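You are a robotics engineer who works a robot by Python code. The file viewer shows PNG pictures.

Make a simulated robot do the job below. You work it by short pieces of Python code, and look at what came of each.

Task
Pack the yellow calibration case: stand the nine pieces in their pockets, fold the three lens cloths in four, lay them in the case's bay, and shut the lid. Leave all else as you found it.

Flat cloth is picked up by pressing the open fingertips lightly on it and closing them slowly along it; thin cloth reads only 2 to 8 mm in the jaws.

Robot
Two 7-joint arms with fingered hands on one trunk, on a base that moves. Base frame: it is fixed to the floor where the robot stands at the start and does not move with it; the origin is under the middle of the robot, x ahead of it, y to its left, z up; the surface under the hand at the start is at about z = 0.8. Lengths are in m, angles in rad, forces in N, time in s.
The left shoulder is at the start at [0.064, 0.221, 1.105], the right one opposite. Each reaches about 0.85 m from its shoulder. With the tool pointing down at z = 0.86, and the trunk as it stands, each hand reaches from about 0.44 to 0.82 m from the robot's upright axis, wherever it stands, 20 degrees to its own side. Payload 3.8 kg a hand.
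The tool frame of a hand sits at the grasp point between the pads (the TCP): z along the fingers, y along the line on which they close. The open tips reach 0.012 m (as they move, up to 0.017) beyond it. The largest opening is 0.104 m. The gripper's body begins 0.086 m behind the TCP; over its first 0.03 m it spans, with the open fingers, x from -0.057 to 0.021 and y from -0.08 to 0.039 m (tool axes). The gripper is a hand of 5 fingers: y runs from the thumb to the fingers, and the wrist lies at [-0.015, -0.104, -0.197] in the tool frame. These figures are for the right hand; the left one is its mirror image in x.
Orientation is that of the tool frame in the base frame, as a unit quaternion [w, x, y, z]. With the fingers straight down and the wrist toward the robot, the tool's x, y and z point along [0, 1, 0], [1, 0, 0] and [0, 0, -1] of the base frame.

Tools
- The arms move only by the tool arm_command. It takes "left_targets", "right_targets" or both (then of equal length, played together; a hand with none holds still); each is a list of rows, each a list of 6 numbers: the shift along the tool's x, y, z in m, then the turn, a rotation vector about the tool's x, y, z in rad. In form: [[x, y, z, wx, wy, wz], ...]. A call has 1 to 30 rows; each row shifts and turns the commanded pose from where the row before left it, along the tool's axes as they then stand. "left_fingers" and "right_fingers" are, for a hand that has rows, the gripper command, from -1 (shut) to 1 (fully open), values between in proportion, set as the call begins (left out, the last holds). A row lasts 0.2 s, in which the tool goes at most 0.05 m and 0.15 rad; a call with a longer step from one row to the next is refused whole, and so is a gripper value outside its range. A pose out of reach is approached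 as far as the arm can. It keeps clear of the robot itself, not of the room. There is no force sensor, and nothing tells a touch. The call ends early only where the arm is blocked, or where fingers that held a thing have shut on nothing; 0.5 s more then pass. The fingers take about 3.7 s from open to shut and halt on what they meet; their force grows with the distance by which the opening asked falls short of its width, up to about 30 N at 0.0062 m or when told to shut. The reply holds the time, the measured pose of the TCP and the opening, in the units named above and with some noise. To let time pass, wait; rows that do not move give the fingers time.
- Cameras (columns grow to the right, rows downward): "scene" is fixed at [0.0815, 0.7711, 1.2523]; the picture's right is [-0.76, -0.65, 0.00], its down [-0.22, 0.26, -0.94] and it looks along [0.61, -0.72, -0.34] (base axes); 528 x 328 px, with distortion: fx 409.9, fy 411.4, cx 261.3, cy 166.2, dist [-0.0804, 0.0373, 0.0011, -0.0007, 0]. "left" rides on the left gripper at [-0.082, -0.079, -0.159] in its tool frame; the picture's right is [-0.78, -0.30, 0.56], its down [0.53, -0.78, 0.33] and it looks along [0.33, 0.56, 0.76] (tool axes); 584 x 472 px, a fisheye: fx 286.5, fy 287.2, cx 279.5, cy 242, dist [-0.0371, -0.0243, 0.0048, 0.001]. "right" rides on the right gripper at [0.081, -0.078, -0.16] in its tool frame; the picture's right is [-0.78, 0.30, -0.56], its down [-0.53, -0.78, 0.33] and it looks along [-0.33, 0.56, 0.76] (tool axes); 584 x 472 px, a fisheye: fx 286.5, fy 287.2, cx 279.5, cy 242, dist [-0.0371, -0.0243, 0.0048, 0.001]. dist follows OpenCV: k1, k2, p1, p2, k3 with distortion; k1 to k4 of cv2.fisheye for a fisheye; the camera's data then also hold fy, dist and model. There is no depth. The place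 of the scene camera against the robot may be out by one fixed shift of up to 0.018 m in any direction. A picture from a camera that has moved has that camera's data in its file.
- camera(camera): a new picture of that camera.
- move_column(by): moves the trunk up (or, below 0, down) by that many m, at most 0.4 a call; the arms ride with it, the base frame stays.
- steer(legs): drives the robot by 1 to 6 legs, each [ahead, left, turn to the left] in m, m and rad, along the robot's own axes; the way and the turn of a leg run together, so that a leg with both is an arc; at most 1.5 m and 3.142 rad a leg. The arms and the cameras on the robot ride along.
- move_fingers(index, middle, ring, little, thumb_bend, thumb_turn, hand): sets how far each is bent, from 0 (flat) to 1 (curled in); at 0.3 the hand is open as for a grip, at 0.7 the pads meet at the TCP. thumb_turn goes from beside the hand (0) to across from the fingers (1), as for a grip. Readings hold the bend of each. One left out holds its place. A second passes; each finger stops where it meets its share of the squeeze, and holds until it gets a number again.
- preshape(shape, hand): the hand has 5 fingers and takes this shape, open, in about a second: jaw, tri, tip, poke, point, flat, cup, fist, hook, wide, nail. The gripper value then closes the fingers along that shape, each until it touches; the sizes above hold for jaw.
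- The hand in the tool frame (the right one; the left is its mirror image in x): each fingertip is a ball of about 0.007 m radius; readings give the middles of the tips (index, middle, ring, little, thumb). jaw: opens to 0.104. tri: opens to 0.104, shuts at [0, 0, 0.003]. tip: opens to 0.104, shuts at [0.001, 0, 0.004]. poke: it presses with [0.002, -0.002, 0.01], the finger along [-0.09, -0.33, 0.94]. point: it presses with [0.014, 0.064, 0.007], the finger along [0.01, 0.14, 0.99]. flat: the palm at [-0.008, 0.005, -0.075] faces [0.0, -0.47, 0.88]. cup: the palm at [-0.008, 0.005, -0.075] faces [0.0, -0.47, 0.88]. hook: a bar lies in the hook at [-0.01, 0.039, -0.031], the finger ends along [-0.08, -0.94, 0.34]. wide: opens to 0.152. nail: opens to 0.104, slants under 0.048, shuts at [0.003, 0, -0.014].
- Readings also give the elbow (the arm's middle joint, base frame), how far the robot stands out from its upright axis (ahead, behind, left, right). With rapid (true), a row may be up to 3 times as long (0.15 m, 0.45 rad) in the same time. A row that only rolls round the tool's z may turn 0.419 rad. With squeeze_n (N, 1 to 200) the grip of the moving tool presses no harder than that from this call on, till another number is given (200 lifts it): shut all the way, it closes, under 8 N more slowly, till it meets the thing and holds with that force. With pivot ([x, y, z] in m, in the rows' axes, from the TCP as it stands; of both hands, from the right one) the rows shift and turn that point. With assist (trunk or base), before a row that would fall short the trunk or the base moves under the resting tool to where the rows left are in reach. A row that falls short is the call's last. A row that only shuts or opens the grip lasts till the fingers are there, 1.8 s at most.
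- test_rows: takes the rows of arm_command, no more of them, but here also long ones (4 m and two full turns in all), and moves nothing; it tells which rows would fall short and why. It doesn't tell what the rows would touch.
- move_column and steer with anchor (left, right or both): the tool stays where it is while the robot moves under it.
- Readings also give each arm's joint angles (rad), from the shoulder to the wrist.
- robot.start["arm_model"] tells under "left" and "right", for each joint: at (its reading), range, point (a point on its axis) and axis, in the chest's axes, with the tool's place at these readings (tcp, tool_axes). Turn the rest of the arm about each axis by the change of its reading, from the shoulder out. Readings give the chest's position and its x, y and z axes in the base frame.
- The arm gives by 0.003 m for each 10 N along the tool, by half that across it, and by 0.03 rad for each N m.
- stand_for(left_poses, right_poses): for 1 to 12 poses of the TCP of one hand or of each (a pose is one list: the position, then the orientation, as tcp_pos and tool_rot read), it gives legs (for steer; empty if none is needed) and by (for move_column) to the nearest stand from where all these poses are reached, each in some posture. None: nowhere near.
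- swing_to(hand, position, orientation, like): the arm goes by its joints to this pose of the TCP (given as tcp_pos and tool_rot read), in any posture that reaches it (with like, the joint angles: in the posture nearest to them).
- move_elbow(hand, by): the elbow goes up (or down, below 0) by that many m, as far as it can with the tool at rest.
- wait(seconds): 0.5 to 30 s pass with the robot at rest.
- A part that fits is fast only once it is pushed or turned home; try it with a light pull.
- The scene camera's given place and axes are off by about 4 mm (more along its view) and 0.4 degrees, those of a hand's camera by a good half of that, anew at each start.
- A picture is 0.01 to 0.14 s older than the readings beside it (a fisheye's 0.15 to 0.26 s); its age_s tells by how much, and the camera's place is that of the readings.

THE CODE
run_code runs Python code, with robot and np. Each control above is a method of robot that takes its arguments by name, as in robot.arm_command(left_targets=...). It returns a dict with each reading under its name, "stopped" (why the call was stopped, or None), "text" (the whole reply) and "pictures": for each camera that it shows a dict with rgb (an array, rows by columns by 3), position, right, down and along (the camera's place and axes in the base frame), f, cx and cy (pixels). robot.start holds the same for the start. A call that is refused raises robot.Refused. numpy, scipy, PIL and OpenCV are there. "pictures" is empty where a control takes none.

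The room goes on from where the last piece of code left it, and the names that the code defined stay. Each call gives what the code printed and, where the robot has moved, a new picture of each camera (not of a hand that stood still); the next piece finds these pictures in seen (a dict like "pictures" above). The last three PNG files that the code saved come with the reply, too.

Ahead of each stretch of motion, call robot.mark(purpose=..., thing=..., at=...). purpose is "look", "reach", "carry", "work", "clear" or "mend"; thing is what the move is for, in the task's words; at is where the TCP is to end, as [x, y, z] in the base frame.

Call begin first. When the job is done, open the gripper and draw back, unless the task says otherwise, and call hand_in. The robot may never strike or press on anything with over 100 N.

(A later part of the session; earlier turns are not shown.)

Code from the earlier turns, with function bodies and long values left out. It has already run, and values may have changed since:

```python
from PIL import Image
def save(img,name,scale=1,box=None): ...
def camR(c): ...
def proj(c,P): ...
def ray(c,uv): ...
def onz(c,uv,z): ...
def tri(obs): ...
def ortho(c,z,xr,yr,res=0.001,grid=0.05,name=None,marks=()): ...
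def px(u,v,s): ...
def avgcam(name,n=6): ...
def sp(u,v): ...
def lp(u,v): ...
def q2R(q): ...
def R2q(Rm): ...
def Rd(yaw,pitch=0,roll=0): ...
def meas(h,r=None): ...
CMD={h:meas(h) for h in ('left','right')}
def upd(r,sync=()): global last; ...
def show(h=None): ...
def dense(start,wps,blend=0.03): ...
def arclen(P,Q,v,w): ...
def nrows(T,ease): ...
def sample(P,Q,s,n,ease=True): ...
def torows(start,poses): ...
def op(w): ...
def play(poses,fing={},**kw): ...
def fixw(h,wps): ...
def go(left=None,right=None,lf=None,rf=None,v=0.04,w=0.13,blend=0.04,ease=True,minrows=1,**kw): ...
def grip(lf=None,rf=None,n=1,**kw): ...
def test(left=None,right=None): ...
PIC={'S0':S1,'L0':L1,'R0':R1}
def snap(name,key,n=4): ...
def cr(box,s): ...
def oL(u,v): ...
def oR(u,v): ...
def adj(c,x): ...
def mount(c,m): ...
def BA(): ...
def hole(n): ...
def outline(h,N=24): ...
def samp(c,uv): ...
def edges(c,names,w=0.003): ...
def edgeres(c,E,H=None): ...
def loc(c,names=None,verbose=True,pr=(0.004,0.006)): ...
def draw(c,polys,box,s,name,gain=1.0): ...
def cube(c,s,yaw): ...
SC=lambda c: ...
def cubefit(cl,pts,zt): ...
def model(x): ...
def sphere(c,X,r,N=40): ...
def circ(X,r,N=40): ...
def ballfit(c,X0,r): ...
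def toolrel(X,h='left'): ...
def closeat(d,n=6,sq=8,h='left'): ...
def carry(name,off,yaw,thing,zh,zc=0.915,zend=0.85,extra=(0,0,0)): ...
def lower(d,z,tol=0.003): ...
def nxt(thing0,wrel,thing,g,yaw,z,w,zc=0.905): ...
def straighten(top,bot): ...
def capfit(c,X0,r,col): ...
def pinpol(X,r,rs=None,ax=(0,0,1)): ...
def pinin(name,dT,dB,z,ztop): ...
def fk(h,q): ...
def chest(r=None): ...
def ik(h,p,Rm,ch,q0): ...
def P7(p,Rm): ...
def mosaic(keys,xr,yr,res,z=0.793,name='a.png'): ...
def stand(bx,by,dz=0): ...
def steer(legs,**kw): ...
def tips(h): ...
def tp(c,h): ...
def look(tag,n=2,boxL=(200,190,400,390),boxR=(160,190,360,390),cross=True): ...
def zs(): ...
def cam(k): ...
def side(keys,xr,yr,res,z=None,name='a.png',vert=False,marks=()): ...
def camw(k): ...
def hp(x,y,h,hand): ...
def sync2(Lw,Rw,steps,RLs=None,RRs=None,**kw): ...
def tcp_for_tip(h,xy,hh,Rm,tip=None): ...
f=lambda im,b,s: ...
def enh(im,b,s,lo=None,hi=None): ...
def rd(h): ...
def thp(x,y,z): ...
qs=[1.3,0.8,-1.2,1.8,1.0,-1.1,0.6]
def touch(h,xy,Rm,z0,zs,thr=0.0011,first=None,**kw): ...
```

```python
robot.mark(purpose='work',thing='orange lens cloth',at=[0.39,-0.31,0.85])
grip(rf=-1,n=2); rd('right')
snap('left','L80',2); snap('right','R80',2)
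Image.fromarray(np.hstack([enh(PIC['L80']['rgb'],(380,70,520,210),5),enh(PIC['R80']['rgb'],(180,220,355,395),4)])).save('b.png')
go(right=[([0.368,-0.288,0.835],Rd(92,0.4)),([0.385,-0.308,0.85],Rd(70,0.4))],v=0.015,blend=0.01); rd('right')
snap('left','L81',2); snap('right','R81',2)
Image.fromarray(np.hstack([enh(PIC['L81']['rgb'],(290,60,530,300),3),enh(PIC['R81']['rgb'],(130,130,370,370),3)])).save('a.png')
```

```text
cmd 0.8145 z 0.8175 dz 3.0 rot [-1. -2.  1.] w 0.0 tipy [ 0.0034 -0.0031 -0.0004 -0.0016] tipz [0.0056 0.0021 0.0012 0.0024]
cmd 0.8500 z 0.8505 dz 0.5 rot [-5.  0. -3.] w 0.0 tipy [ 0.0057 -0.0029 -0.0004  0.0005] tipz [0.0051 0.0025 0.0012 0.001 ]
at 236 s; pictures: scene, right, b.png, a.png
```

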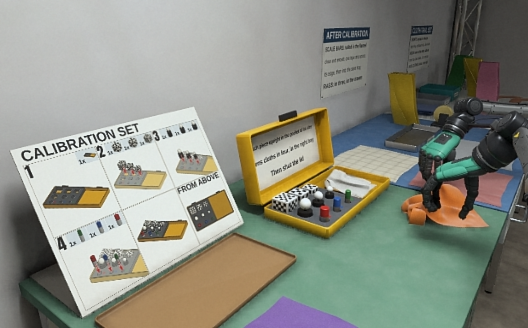

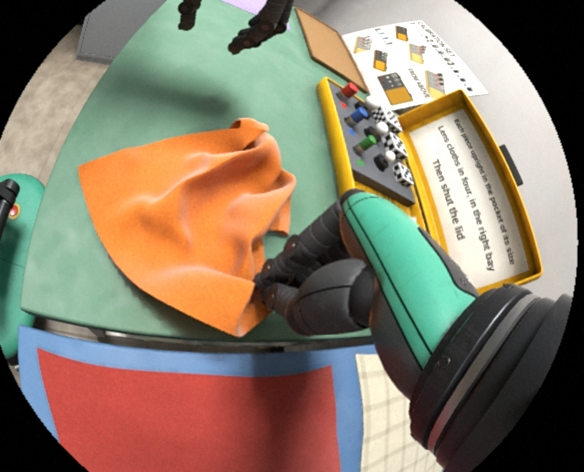

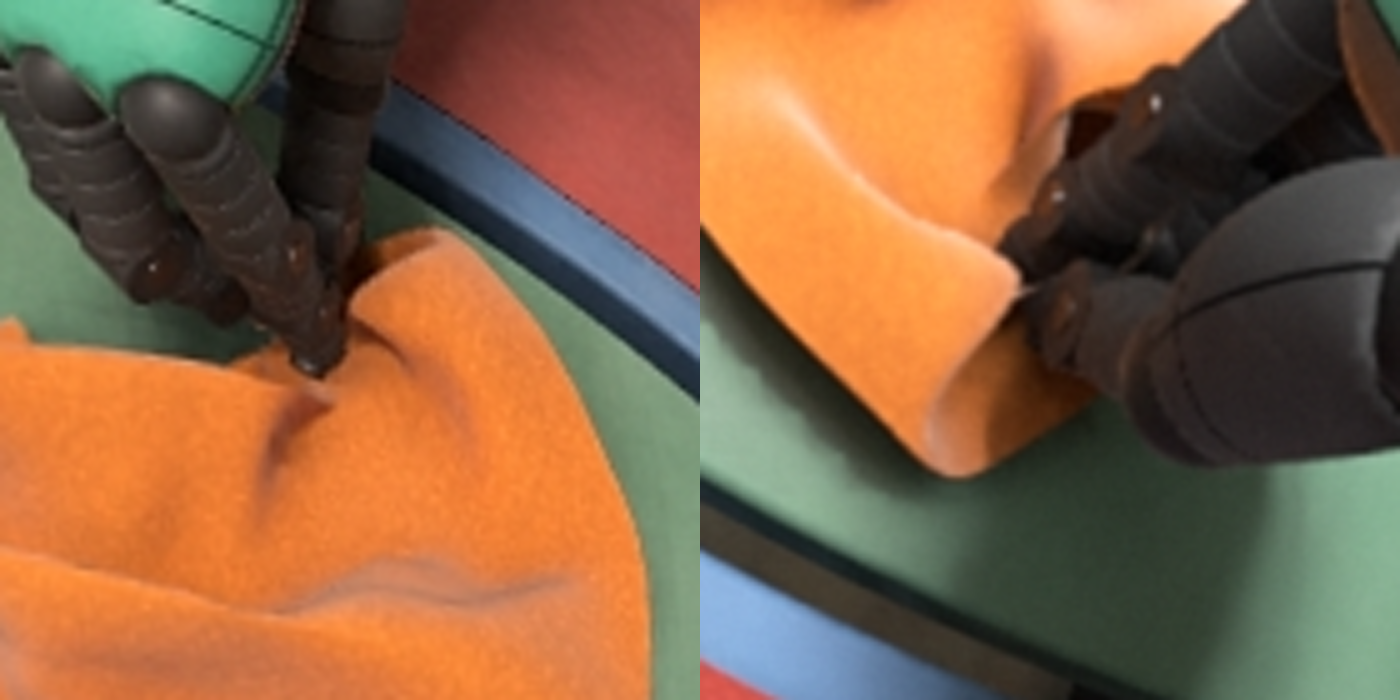

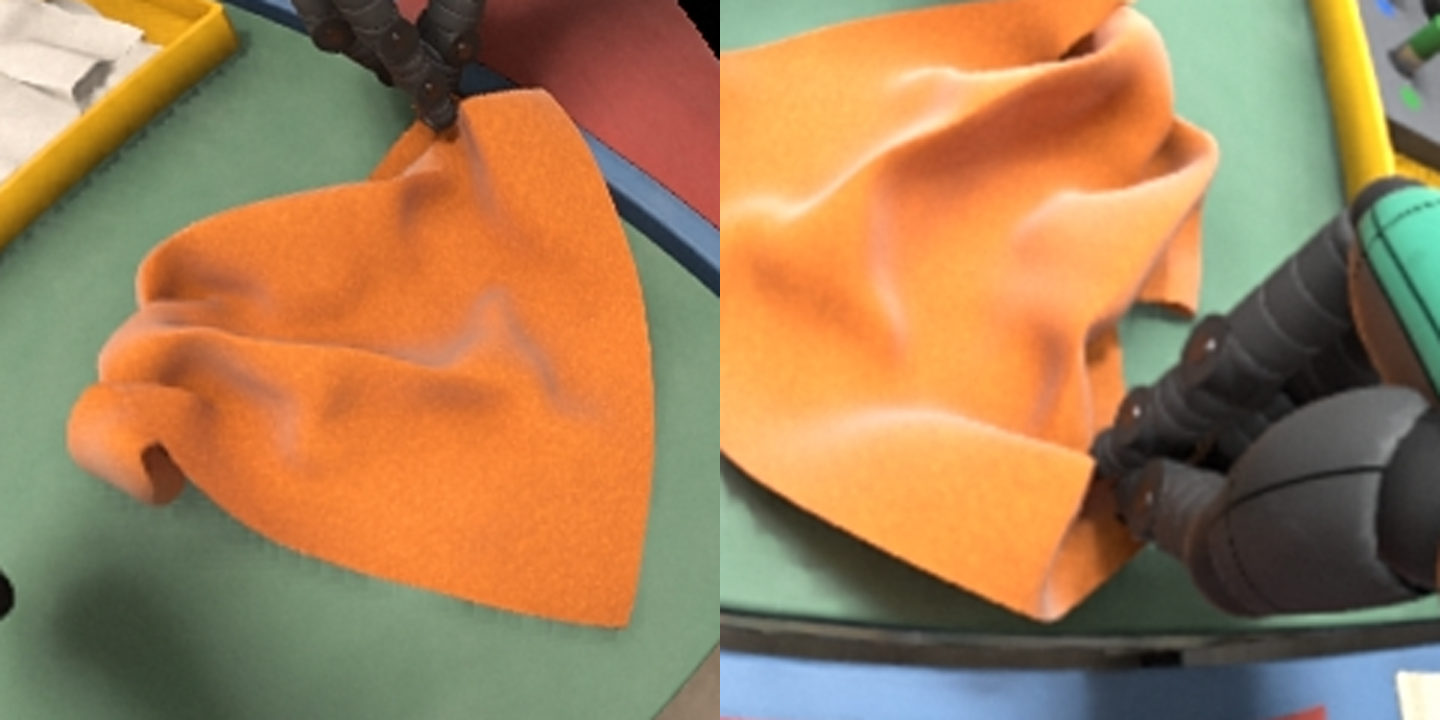

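```python
side(['L81','R81'],(0.20,0.46),(-0.37,-0.08),0.0004,name='a.png',marks=list(tips('right')))
```

```text
at 236 s; pictures: a.png
```

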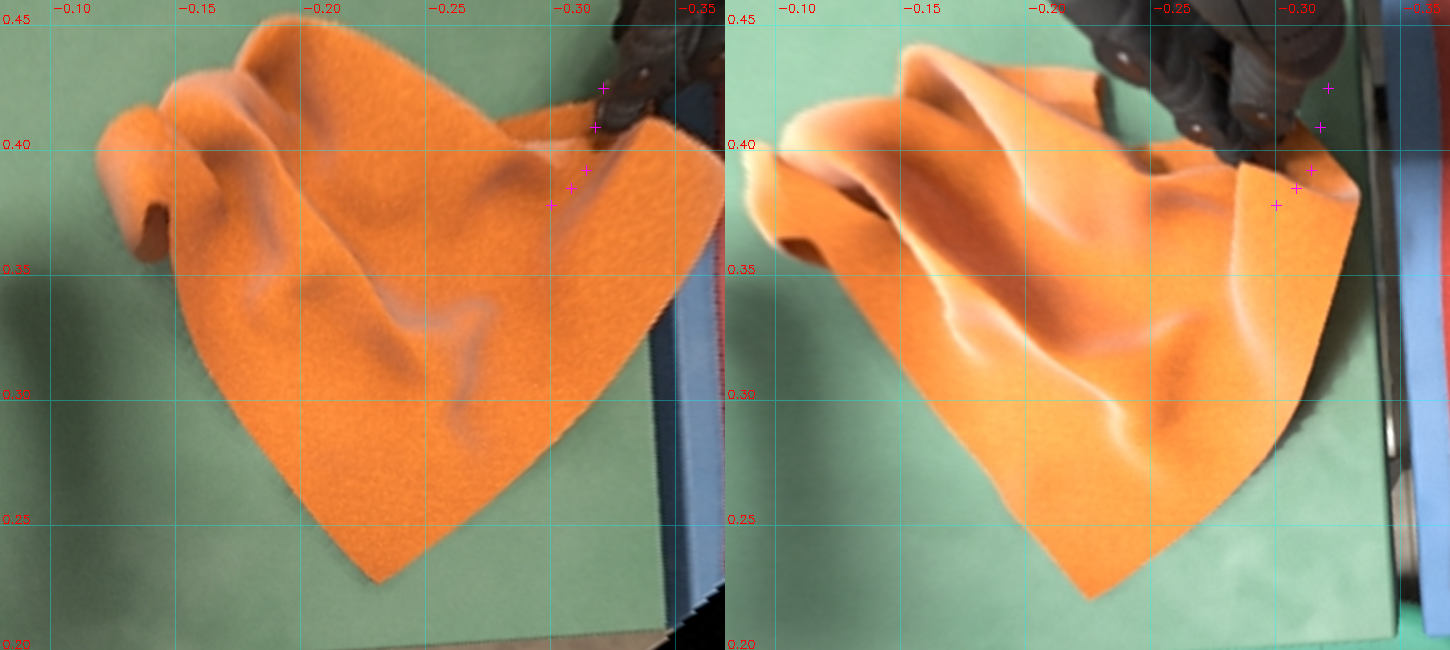

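```python
Rm=Rd(0,0.7)
print(test(left=[([0.277,-0.228,0.85],Rm),([0.277,-0.228,0.815],Rm)])['text'][:300])
robot.mark(purpose='reach',thing='orange lens cloth',at=[0.277,-0.228,0.809])
print(touch('left',(0.277,-0.228),Rm,0.816,(0.810,0.8085,0.807,0.8055),thr=0.0018,first=[([0.277,-0.20,0.865],Rm),([0.277,-0.228,0.84],Rm)]))
snap('left','L82',2); snap('right','R82',2)
Image.fromarray(np.hstack([enh(PIC['L82']['rgb'],(220,200,395,375),4),enh(PIC['R82']['rgb'],(30,80,205,255),4)])).save('b.png')
```

```text
every row is in reach
left fingertips at the last pose, as now bent (base frame): [[0.304, -0.235, 0.812], [0.304, -0.218, 0.812], [0.305, -0.202, 0.816], [0.306, -0.186, 0.828], [0.247, -0.229, 0.812]]
cmd 0.8160 z 0.8160 dz 0.0 rot [1. 3. 3.] w 0.0401 tipy [ 0.0283  0.0278  0.0288 -0.0287] tipz [0.0046 0.0037 0.0004 0.0026]
cmd 0.8100 z 0.8117 dz 1.7 rot [2. 4. 3.] w 0.0401 tipy [ 0.0283  0.0278  0.0288 -0.0295] tipz [0.0046 0.0037 0.0004 0.0032]
cmd 0.8085 z 0.8108 dz 2.3 rot [2. 4. 3.] w 0.0426 tipy [ 0.0283  0.0278  0.0288 -0.0288] tipz [0.0046 0.0037 0.0004 0.0023]
True
at 240 s; pictures: scene, left, b.png
```

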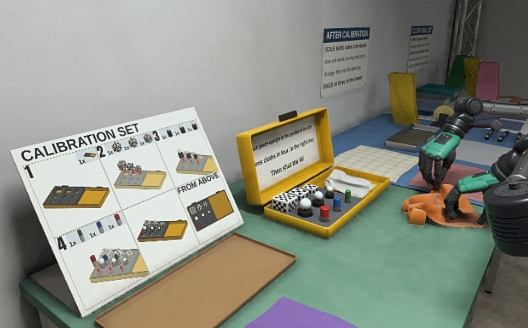

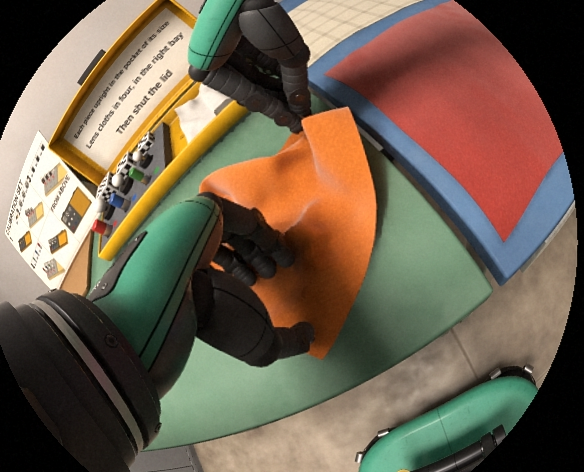

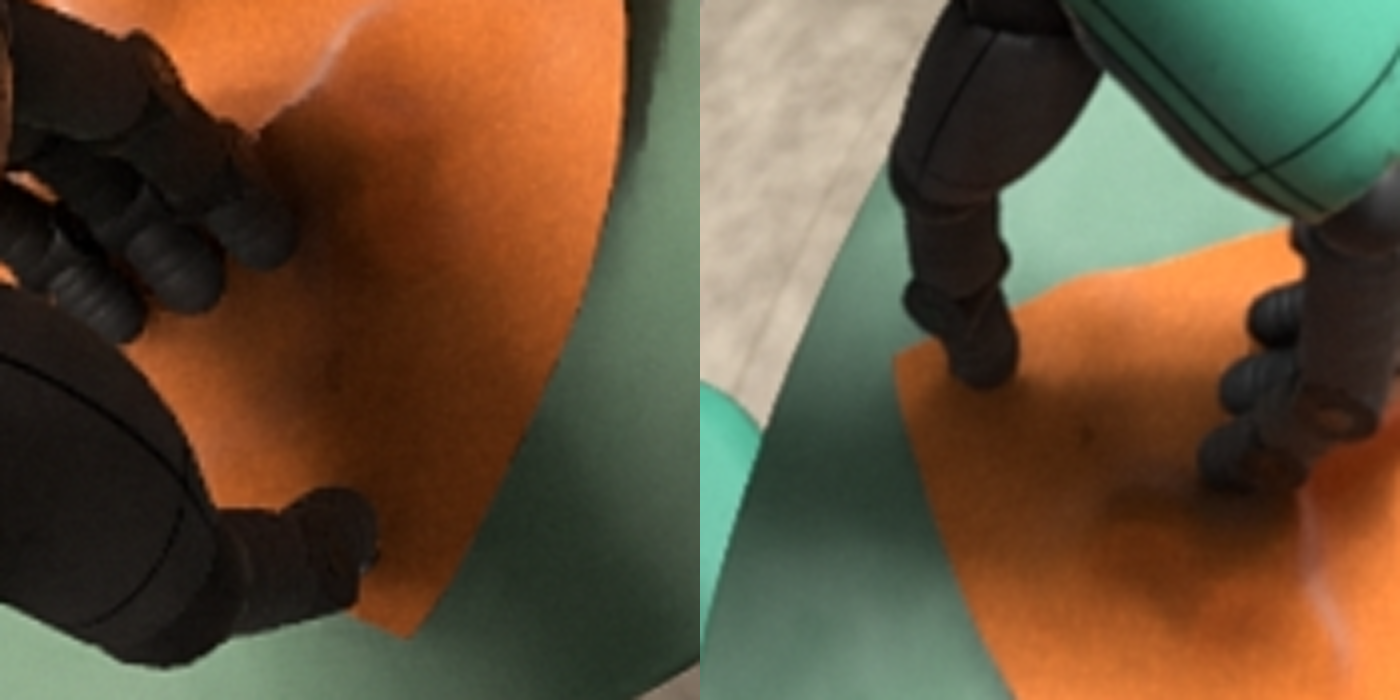

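```python
robot.mark(purpose='work',thing='orange lens cloth',at=[0.277,-0.21,0.845])
grip(lf=-1,n=2); rd('left')
snap('left','L83',2); snap('right','R83',2)
Image.fromarray(np.hstack([enh(PIC['L83']['rgb'],(220,200,395,375),4),enh(PIC['R83']['rgb'],(30,80,205,255),4)])).save('b.png')
go(left=[([0.277,-0.226,0.83],Rm),([0.277,-0.215,0.845],Rm)],v=0.014,blend=0.01); rd('left')
snap('left','L84',2); snap('right','R84',2)
Image.fromarray(np.hstack([enh(PIC['L84']['rgb'],(220,200,395,375),4),enh(PIC['R84']['rgb'],(30,50,205,225),4)])).save('a.png')
```

```text
cmd 0.8085 z 0.8118 dz 3.3 rot [1. 3. 3.] w 0.0 tipy [ 0.0019  0.0026  0.     -0.0097] tipz [ 0.0035  0.0046 -0.0006  0.0041]
cmd 0.8450 z 0.8453 dz 0.3 rot [2. 4. 3.] w 0.0 tipy [ 0.0019  0.0026  0.     -0.0097] tipz [ 0.0035  0.0046 -0.0006  0.0041]
at 243 s; pictures: scene, left, b.png, a.png
```

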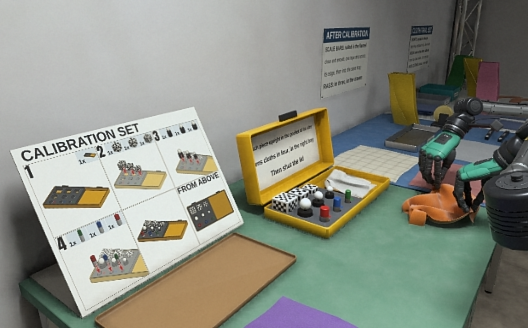

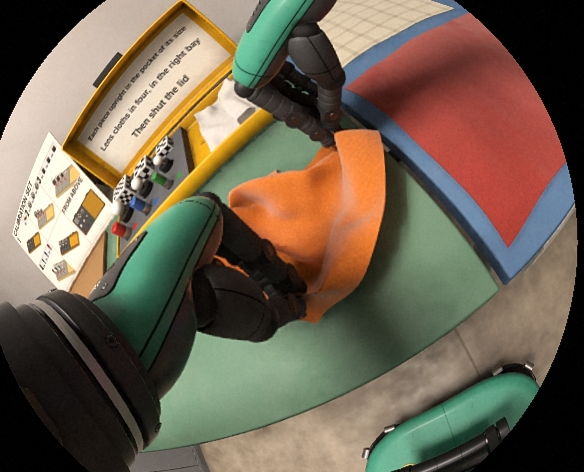

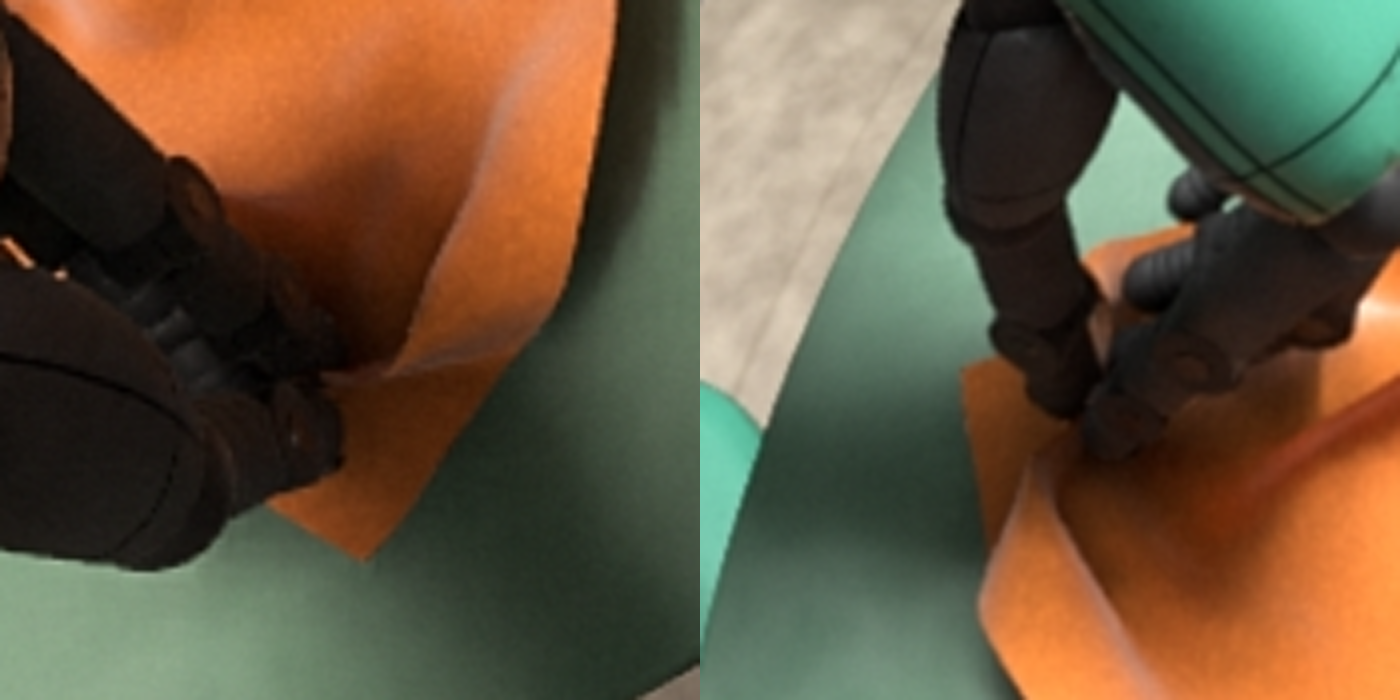

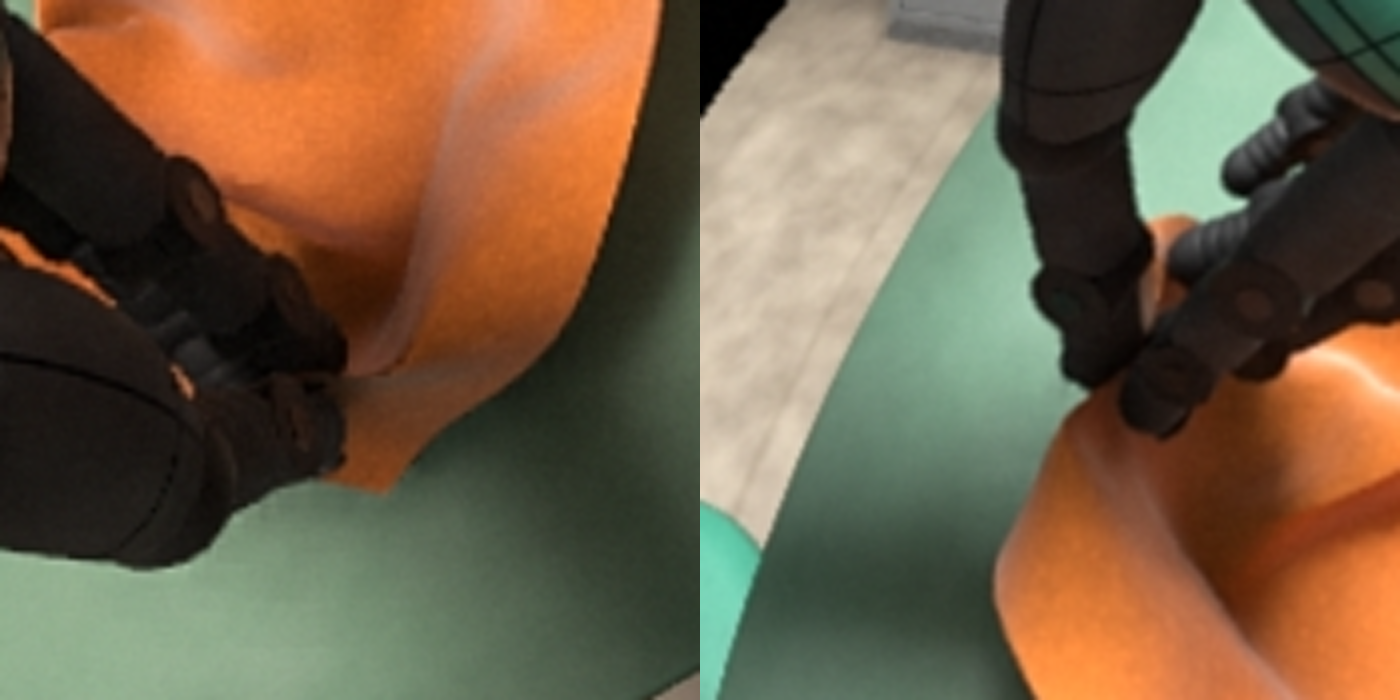

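```python
robot.mark(purpose='work',thing='orange lens cloth',at=[0.43,-0.17,1.05])
sync2([[0.305,-0.165,0.90],[0.365,-0.11,0.98],[0.43,-0.088,1.045]],[[0.385,-0.29,0.907],[0.40,-0.262,0.987],[0.43,-0.248,1.052]],[5,5,5],
      RLs=[Rd(-12),Rd(-24),Rd(-30)],RRs=[Rd(52),Rd(34),Rd(22)])
show()
snap('left','L85',2); snap('right','R85',2); snap('scene','S85',3)
save(PIC['S85']['rgb'],'a.png',5,(330,70,528,260))
```

```text
left p [ 0.4292 -0.0907  1.046 ] yaw -29.7 z [ 0.0017  0.001  -1.    ] w 0.0 err mm [-0.8 -2.7  1. ] rot [ 0.001 -0.002  0.004] q [1.684, 0.723, -1.065, 1.581, 1.323, -1.407, 0.281] elb [0.125, 0.1719, 1.1009]
right p [ 0.4283 -0.2485  1.0527] yaw 22.0 z [ 0.0006  0.0044 -1.    ] w 0.0 err mm [-1.7 -0.5  0.7] rot [ 0.004 -0.001  0.   ] q [1.822, 0.478, -1.237, 1.511, 1.222, -1.408, 0.627] elb [0.1579, -0.553, 1.132]
t 247.0 stopped None chest [-0.1515, -0.2221, 1.1127] base [-0.1761, -0.2223, -0.001]
at 248 s; pictures: scene, right, left, a.png
```

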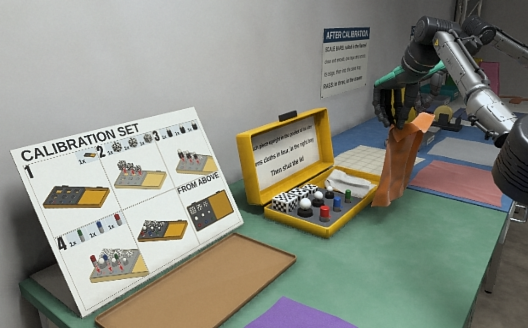

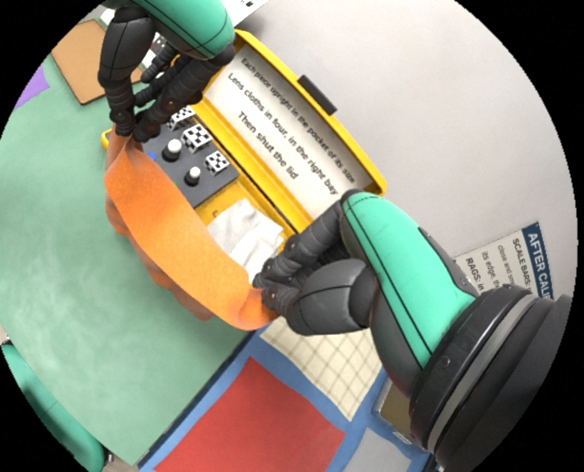

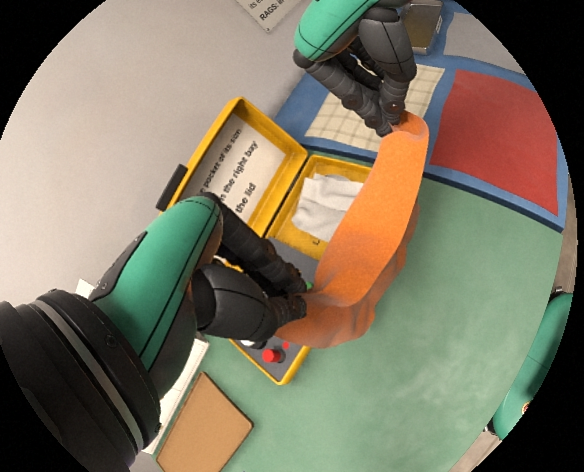

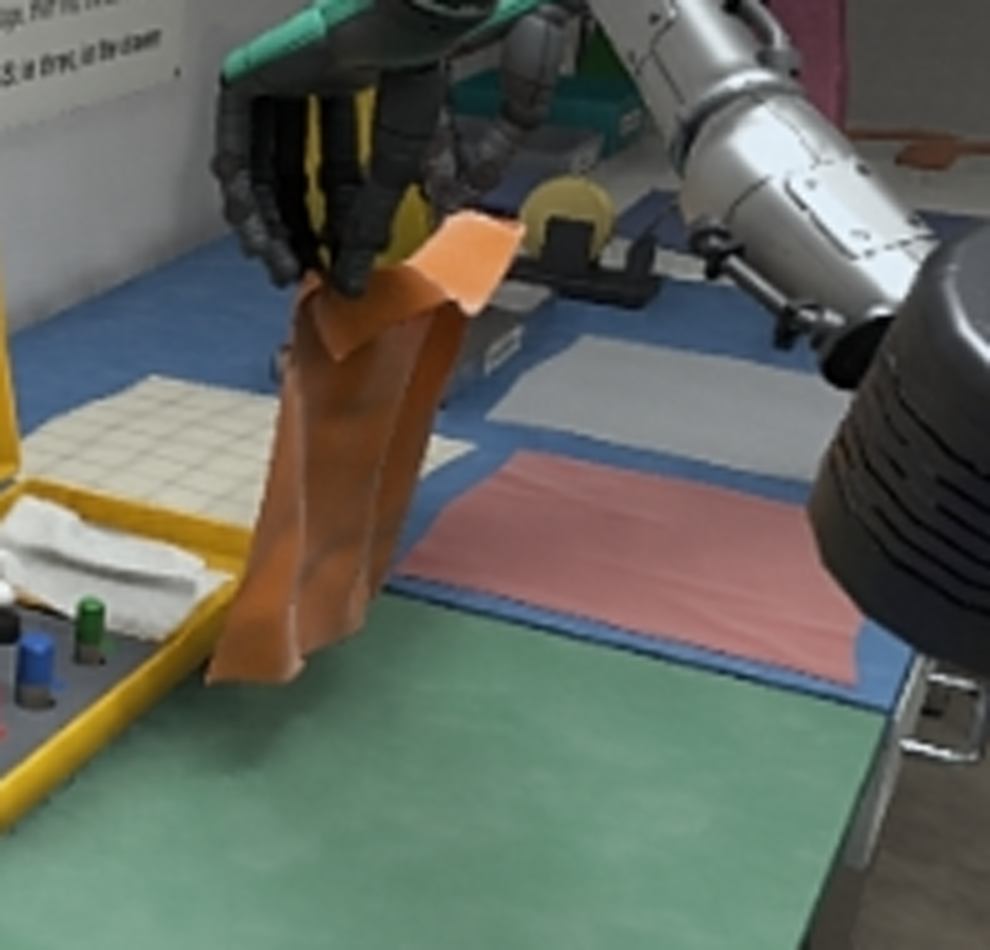

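```python
Image.fromarray(np.hstack([enh(PIC['L85']['rgb'],(250,90,460,370),3.6),enh(PIC['R85']['rgb'],(90,90,300,370),3.6)])).save('a.png')
S=cam('S85'); cS=cr((330,70,528,260),5)
for uv in [(207,682),(295,682),(362,628),(388,580),(335,358),(522,230),(480,315)]:
    v=ray(S,cS(*uv)); 
    print(uv,[np.round(S['position']+v*(x-S['position'][0])/v[0],3) for x in (0.41,0.44)])
```

```text
(207, 682) [array([0.41 , 0.044, 0.891]), array([ 0.44 , -0.023,  0.857])]
(295, 682) [array([ 0.41 , -0.051,  0.856]), array([ 0.44 , -0.127,  0.819])]
(362, 628) [array([ 0.41 , -0.128,  0.857]), array([ 0.44, -0.21,  0.82])]
(388, 580) [array([ 0.41 , -0.155,  0.873]), array([ 0.44 , -0.24 ,  0.838])]
(335, 358) [array([ 0.41 , -0.055,  1.008]), array([ 0.44 , -0.131,  0.985])]
(522, 230) [array([ 0.41 , -0.288,  1.024]), array([ 0.44 , -0.385,  1.003])]
(480, 315) [array([ 0.41 , -0.239,  0.989]), array([ 0.44 , -0.332,  0.965])]
at 248 s; pictures: a.png
```

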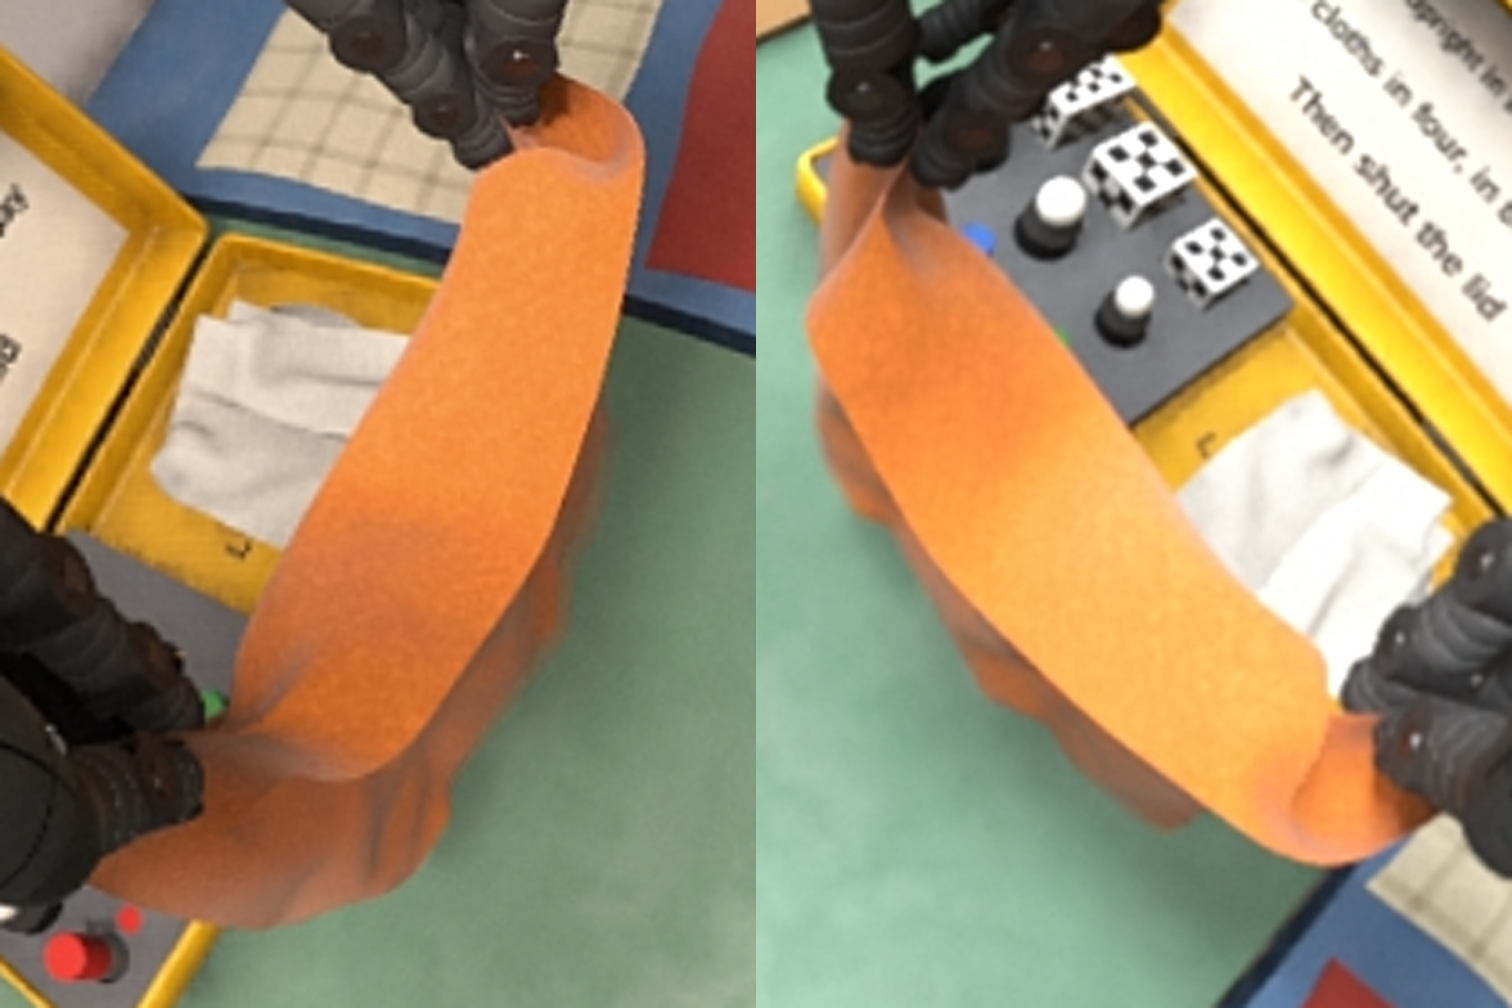

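```python
sync2([[0.43,-0.074,1.045]],[[0.43,-0.259,1.052]],[3],RLs=[Rd(-30)],RRs=[Rd(16)])
show()
snap('left','L86',2); snap('right','R86',2); snap('scene','S86',3)
Image.fromarray(np.hstack([enh(PIC['L86']['rgb'],(260,70,480,370),3.3),enh(PIC['R86']['rgb'],(70,70,290,370),3.3)])).save('a.png')
save(PIC['S86']['rgb'],'b.png',5,(330,70,480,230))
```

```text
left p [ 0.4293 -0.077   1.0462] yaw -29.7 z [ 0.0017  0.001  -1.    ] w 0.0 err mm [-0.7 -3.   1.2] rot [ 0.001 -0.002  0.004] q [1.688, 0.756, -1.075, 1.583, 1.346, -1.395, 0.258] elb [0.1179, 0.1802, 1.104]
right p [ 0.4282 -0.2596  1.0519] yaw 15.8 z [ 0.0052  0.0036 -1.    ] w 0.0 err mm [-1.8 -0.6 -0.1] rot [ 0.004 -0.005 -0.003] q [1.827, 0.494, -1.25, 1.539, 1.176, -1.445, 0.735] elb [0.156, -0.5571, 1.1341]
t 249.5 stopped None chest [-0.152, -0.2221, 1.1134] base [-0.1761, -0.2223, -0.001]
at 250 s; pictures: scene, right, left, a.png, b.png
```

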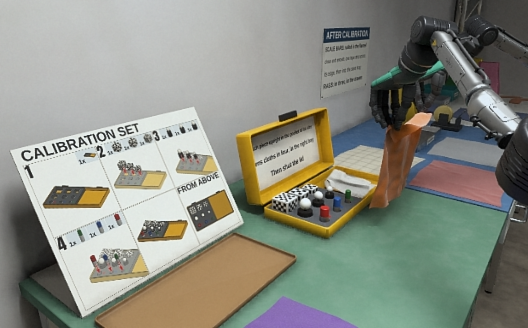

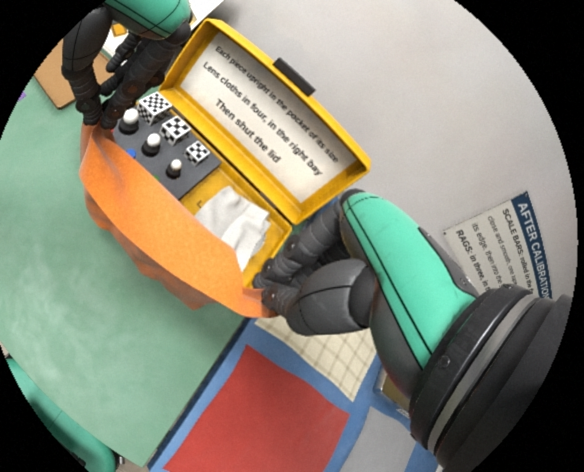

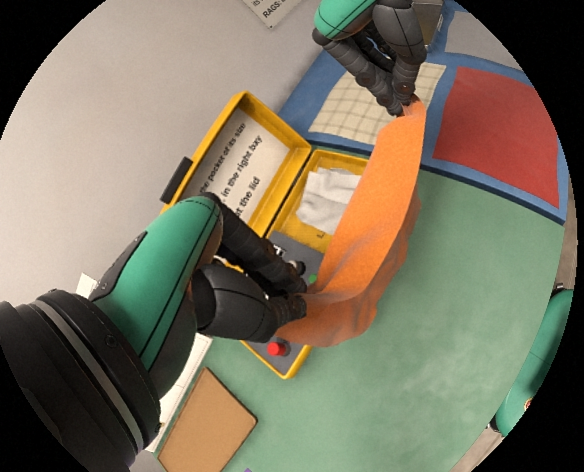

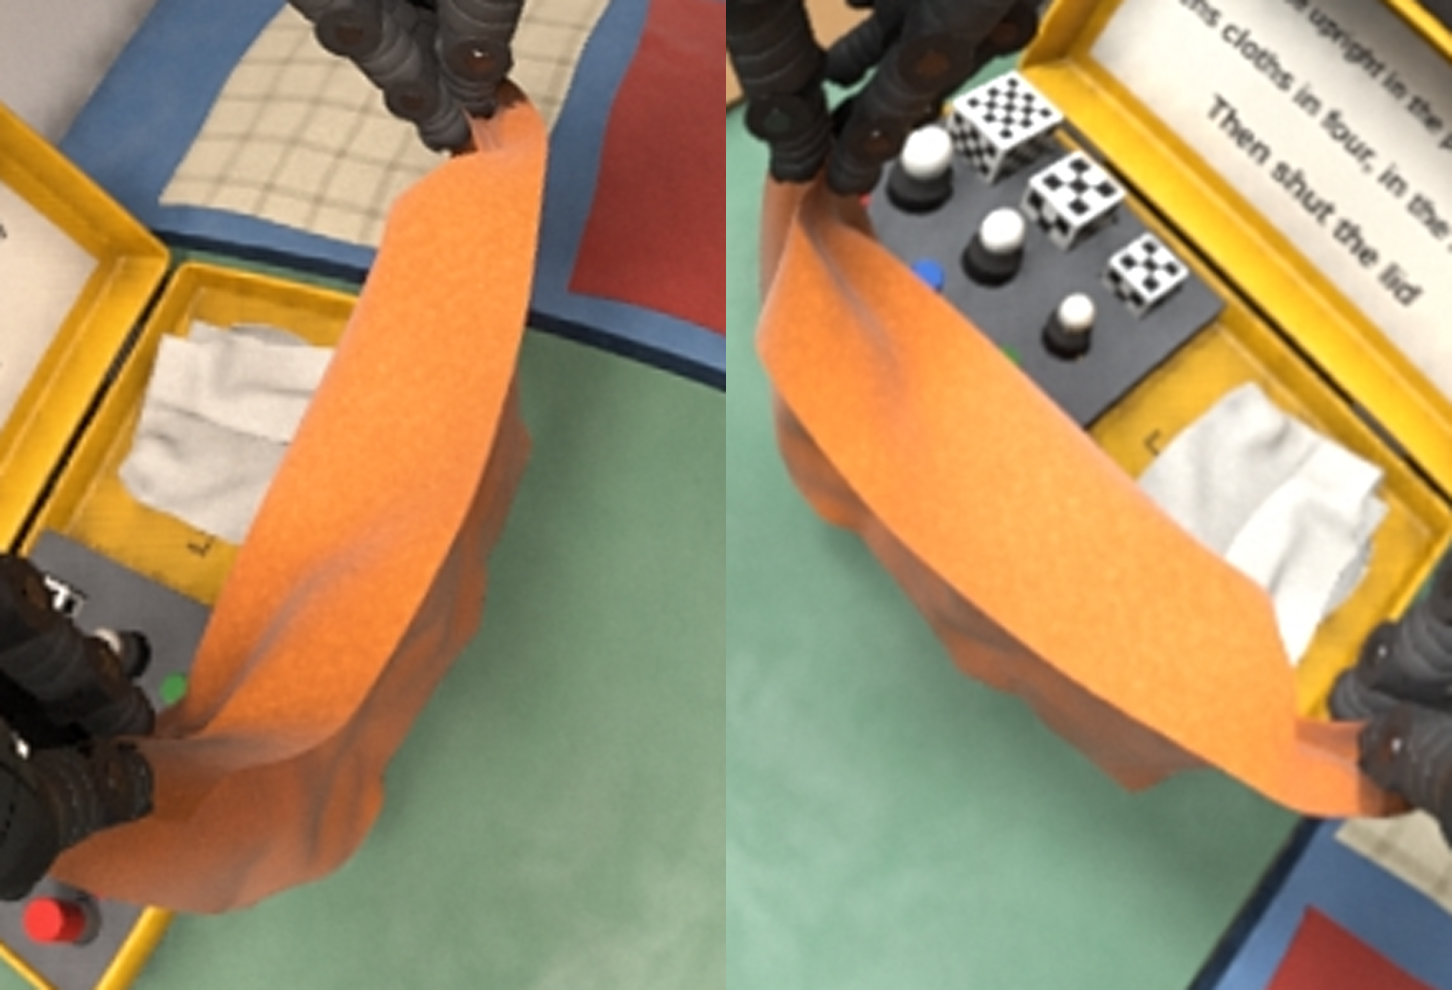

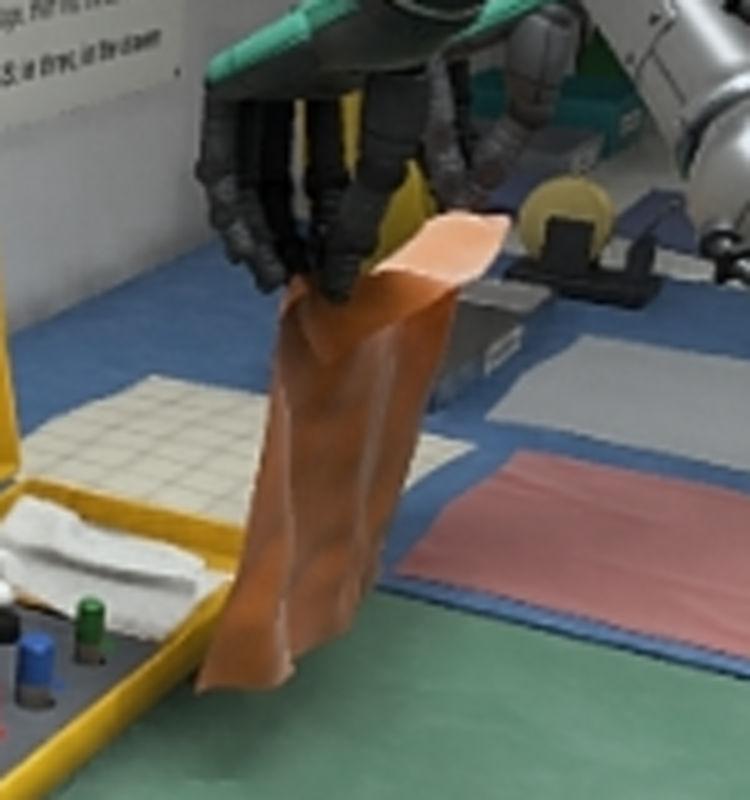

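```python
robot.mark(purpose='work',thing='orange lens cloth',at=[0.255,-0.165,0.822])
prof=[(0.462,0.225),(0.455,0.19),(0.40,0.13),(0.32,0.055),(0.275,0.02),(0.255,0.009)]
sync2([hp(x,-0.066,h,'left') for x,h in prof],[hp(x,-0.262,h,'right') for x,h in prof],[3,3,5,7,4,3],RLs=[Rd(-30)]*6,RRs=[Rd(14)]*6)
show()
snap('left','L87',2); snap('right','R87',2); snap('scene','S87',3)
side(['L87','R87'],(0.18,0.52),(-0.34,0.02),0.0005,name='a.png')
save(PIC['S87']['rgb'],'b.png',5,(330,150,528,280))
```

```text
left p [ 0.2543 -0.0684  0.8196] yaw -29.9 z [ 0.0042  0.0047 -1.    ] w 0.0 err mm [-0.7 -2.4  0.1] rot [ 0.005 -0.004  0.002] q [1.133, 1.262, -1.227, 2.351, 0.867, -0.979, 0.674] elb [-0.013, 0.269, 1.045]
right p [ 0.2532 -0.2619  0.827 ] yaw 14.0 z [-0.0003  0.0028 -1.    ] w 0.0 err mm [-1.8  0.1  0. ] rot [ 0.003  0.    -0.001] q [1.433, 0.778, -1.534, 2.285, 0.648, -1.384, 1.314] elb [0.104, -0.6279, 1.0322]
t 255.6 stopped None chest [-0.1512, -0.2221, 1.1118] base [-0.1761, -0.2223, -0.001]
at 256 s; pictures: scene, right, left, a.png, b.png
```

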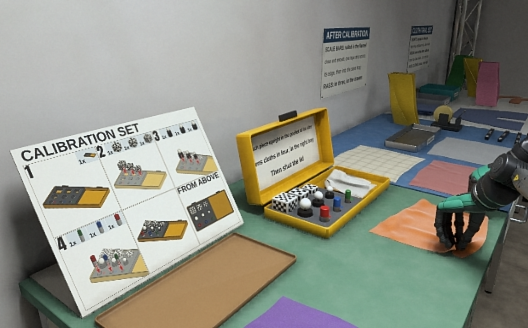

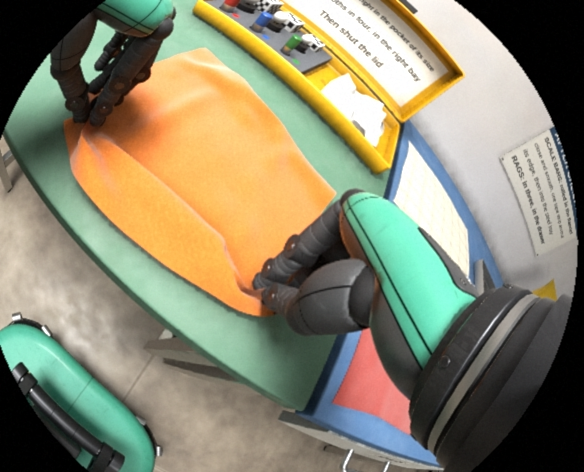

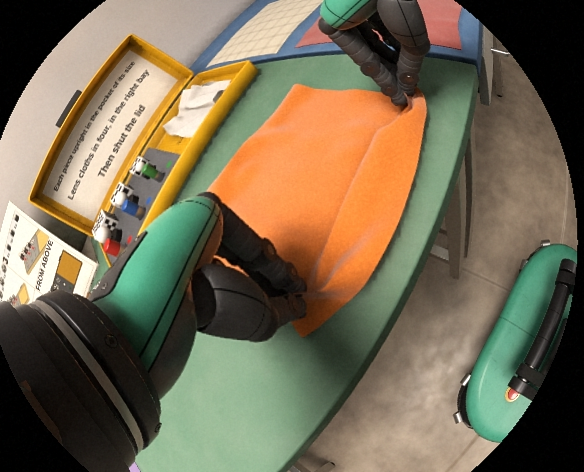

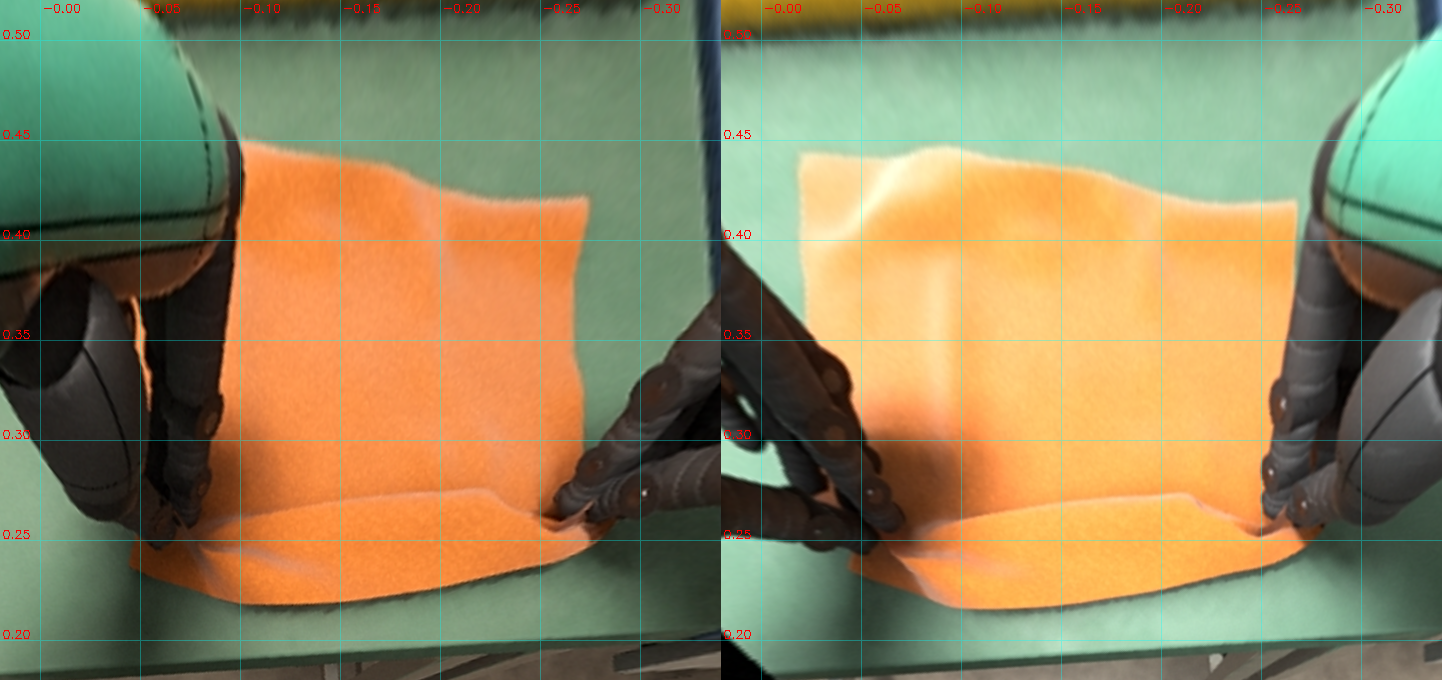

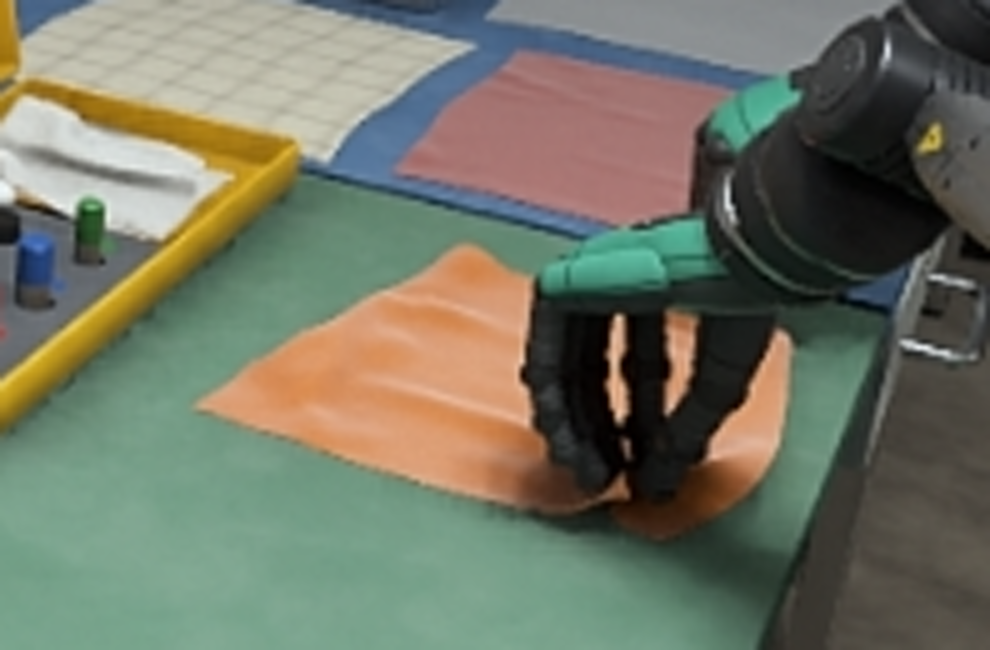

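```python
robot.mark(purpose='clear',thing='orange lens cloth',at=[0.30,-0.15,0.87])
sync2([hp(0.253,-0.066,0.012,'left')],[hp(0.251,-0.262,0.012,'right')],[5],lf=op(0.042),rf=op(0.042))
robot.mark(purpose='reach',thing='orange lens cloth',at=[0.31,-0.15,0.815])
go(left=[(hp(0.255,-0.064,0.04,'left'),Rd(-28)),(hp(0.315,-0.04,0.06,'left'),Rd(-15,0.7))],right=[(hp(0.253,-0.262,0.04,'right'),Rd(14)),(hp(0.30,-0.255,0.06,'right'),Rd(10,0.7))],v=0.025,blend=0.02)
show()
snap('left','L88',3); snap('right','R88',3); snap('scene','S88',3)
side(['L88','R88'],(0.14,0.48),(-0.34,0.02),0.0005,name='a.png')
save(PIC['S88']['rgb'],'b.png',5,(330,150,528,280))
```

```text
left p [ 0.3143 -0.0432  0.8716] yaw -14.8 z [ 0.0084 -0.0011 -1.    ] w 0.0431 err mm [-0.7 -3.2  1.1] rot [0.002 0.003 0.004] q [1.267, 1.18, -1.161, 2.224, 0.932, -1.166, 0.822] elb [0.0141, 0.2592, 1.051]
right p [ 0.2978 -0.2548  0.8783] yaw 9.9 z [ 0.0108  0.0066 -0.9999] w 0.0427 err mm [-2.2  0.2  0.3] rot [ 0.005  0.001 -0.002] q [1.531, 0.702, -1.443, 2.162, 0.784, -1.449, 1.285] elb [0.124, -0.609, 1.054]
t 258.2 stopped None chest [-0.1511, -0.2222, 1.1124] base [-0.1761, -0.2223, -0.001]
at 258 s; pictures: scene, right, left, a.png, b.png
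```

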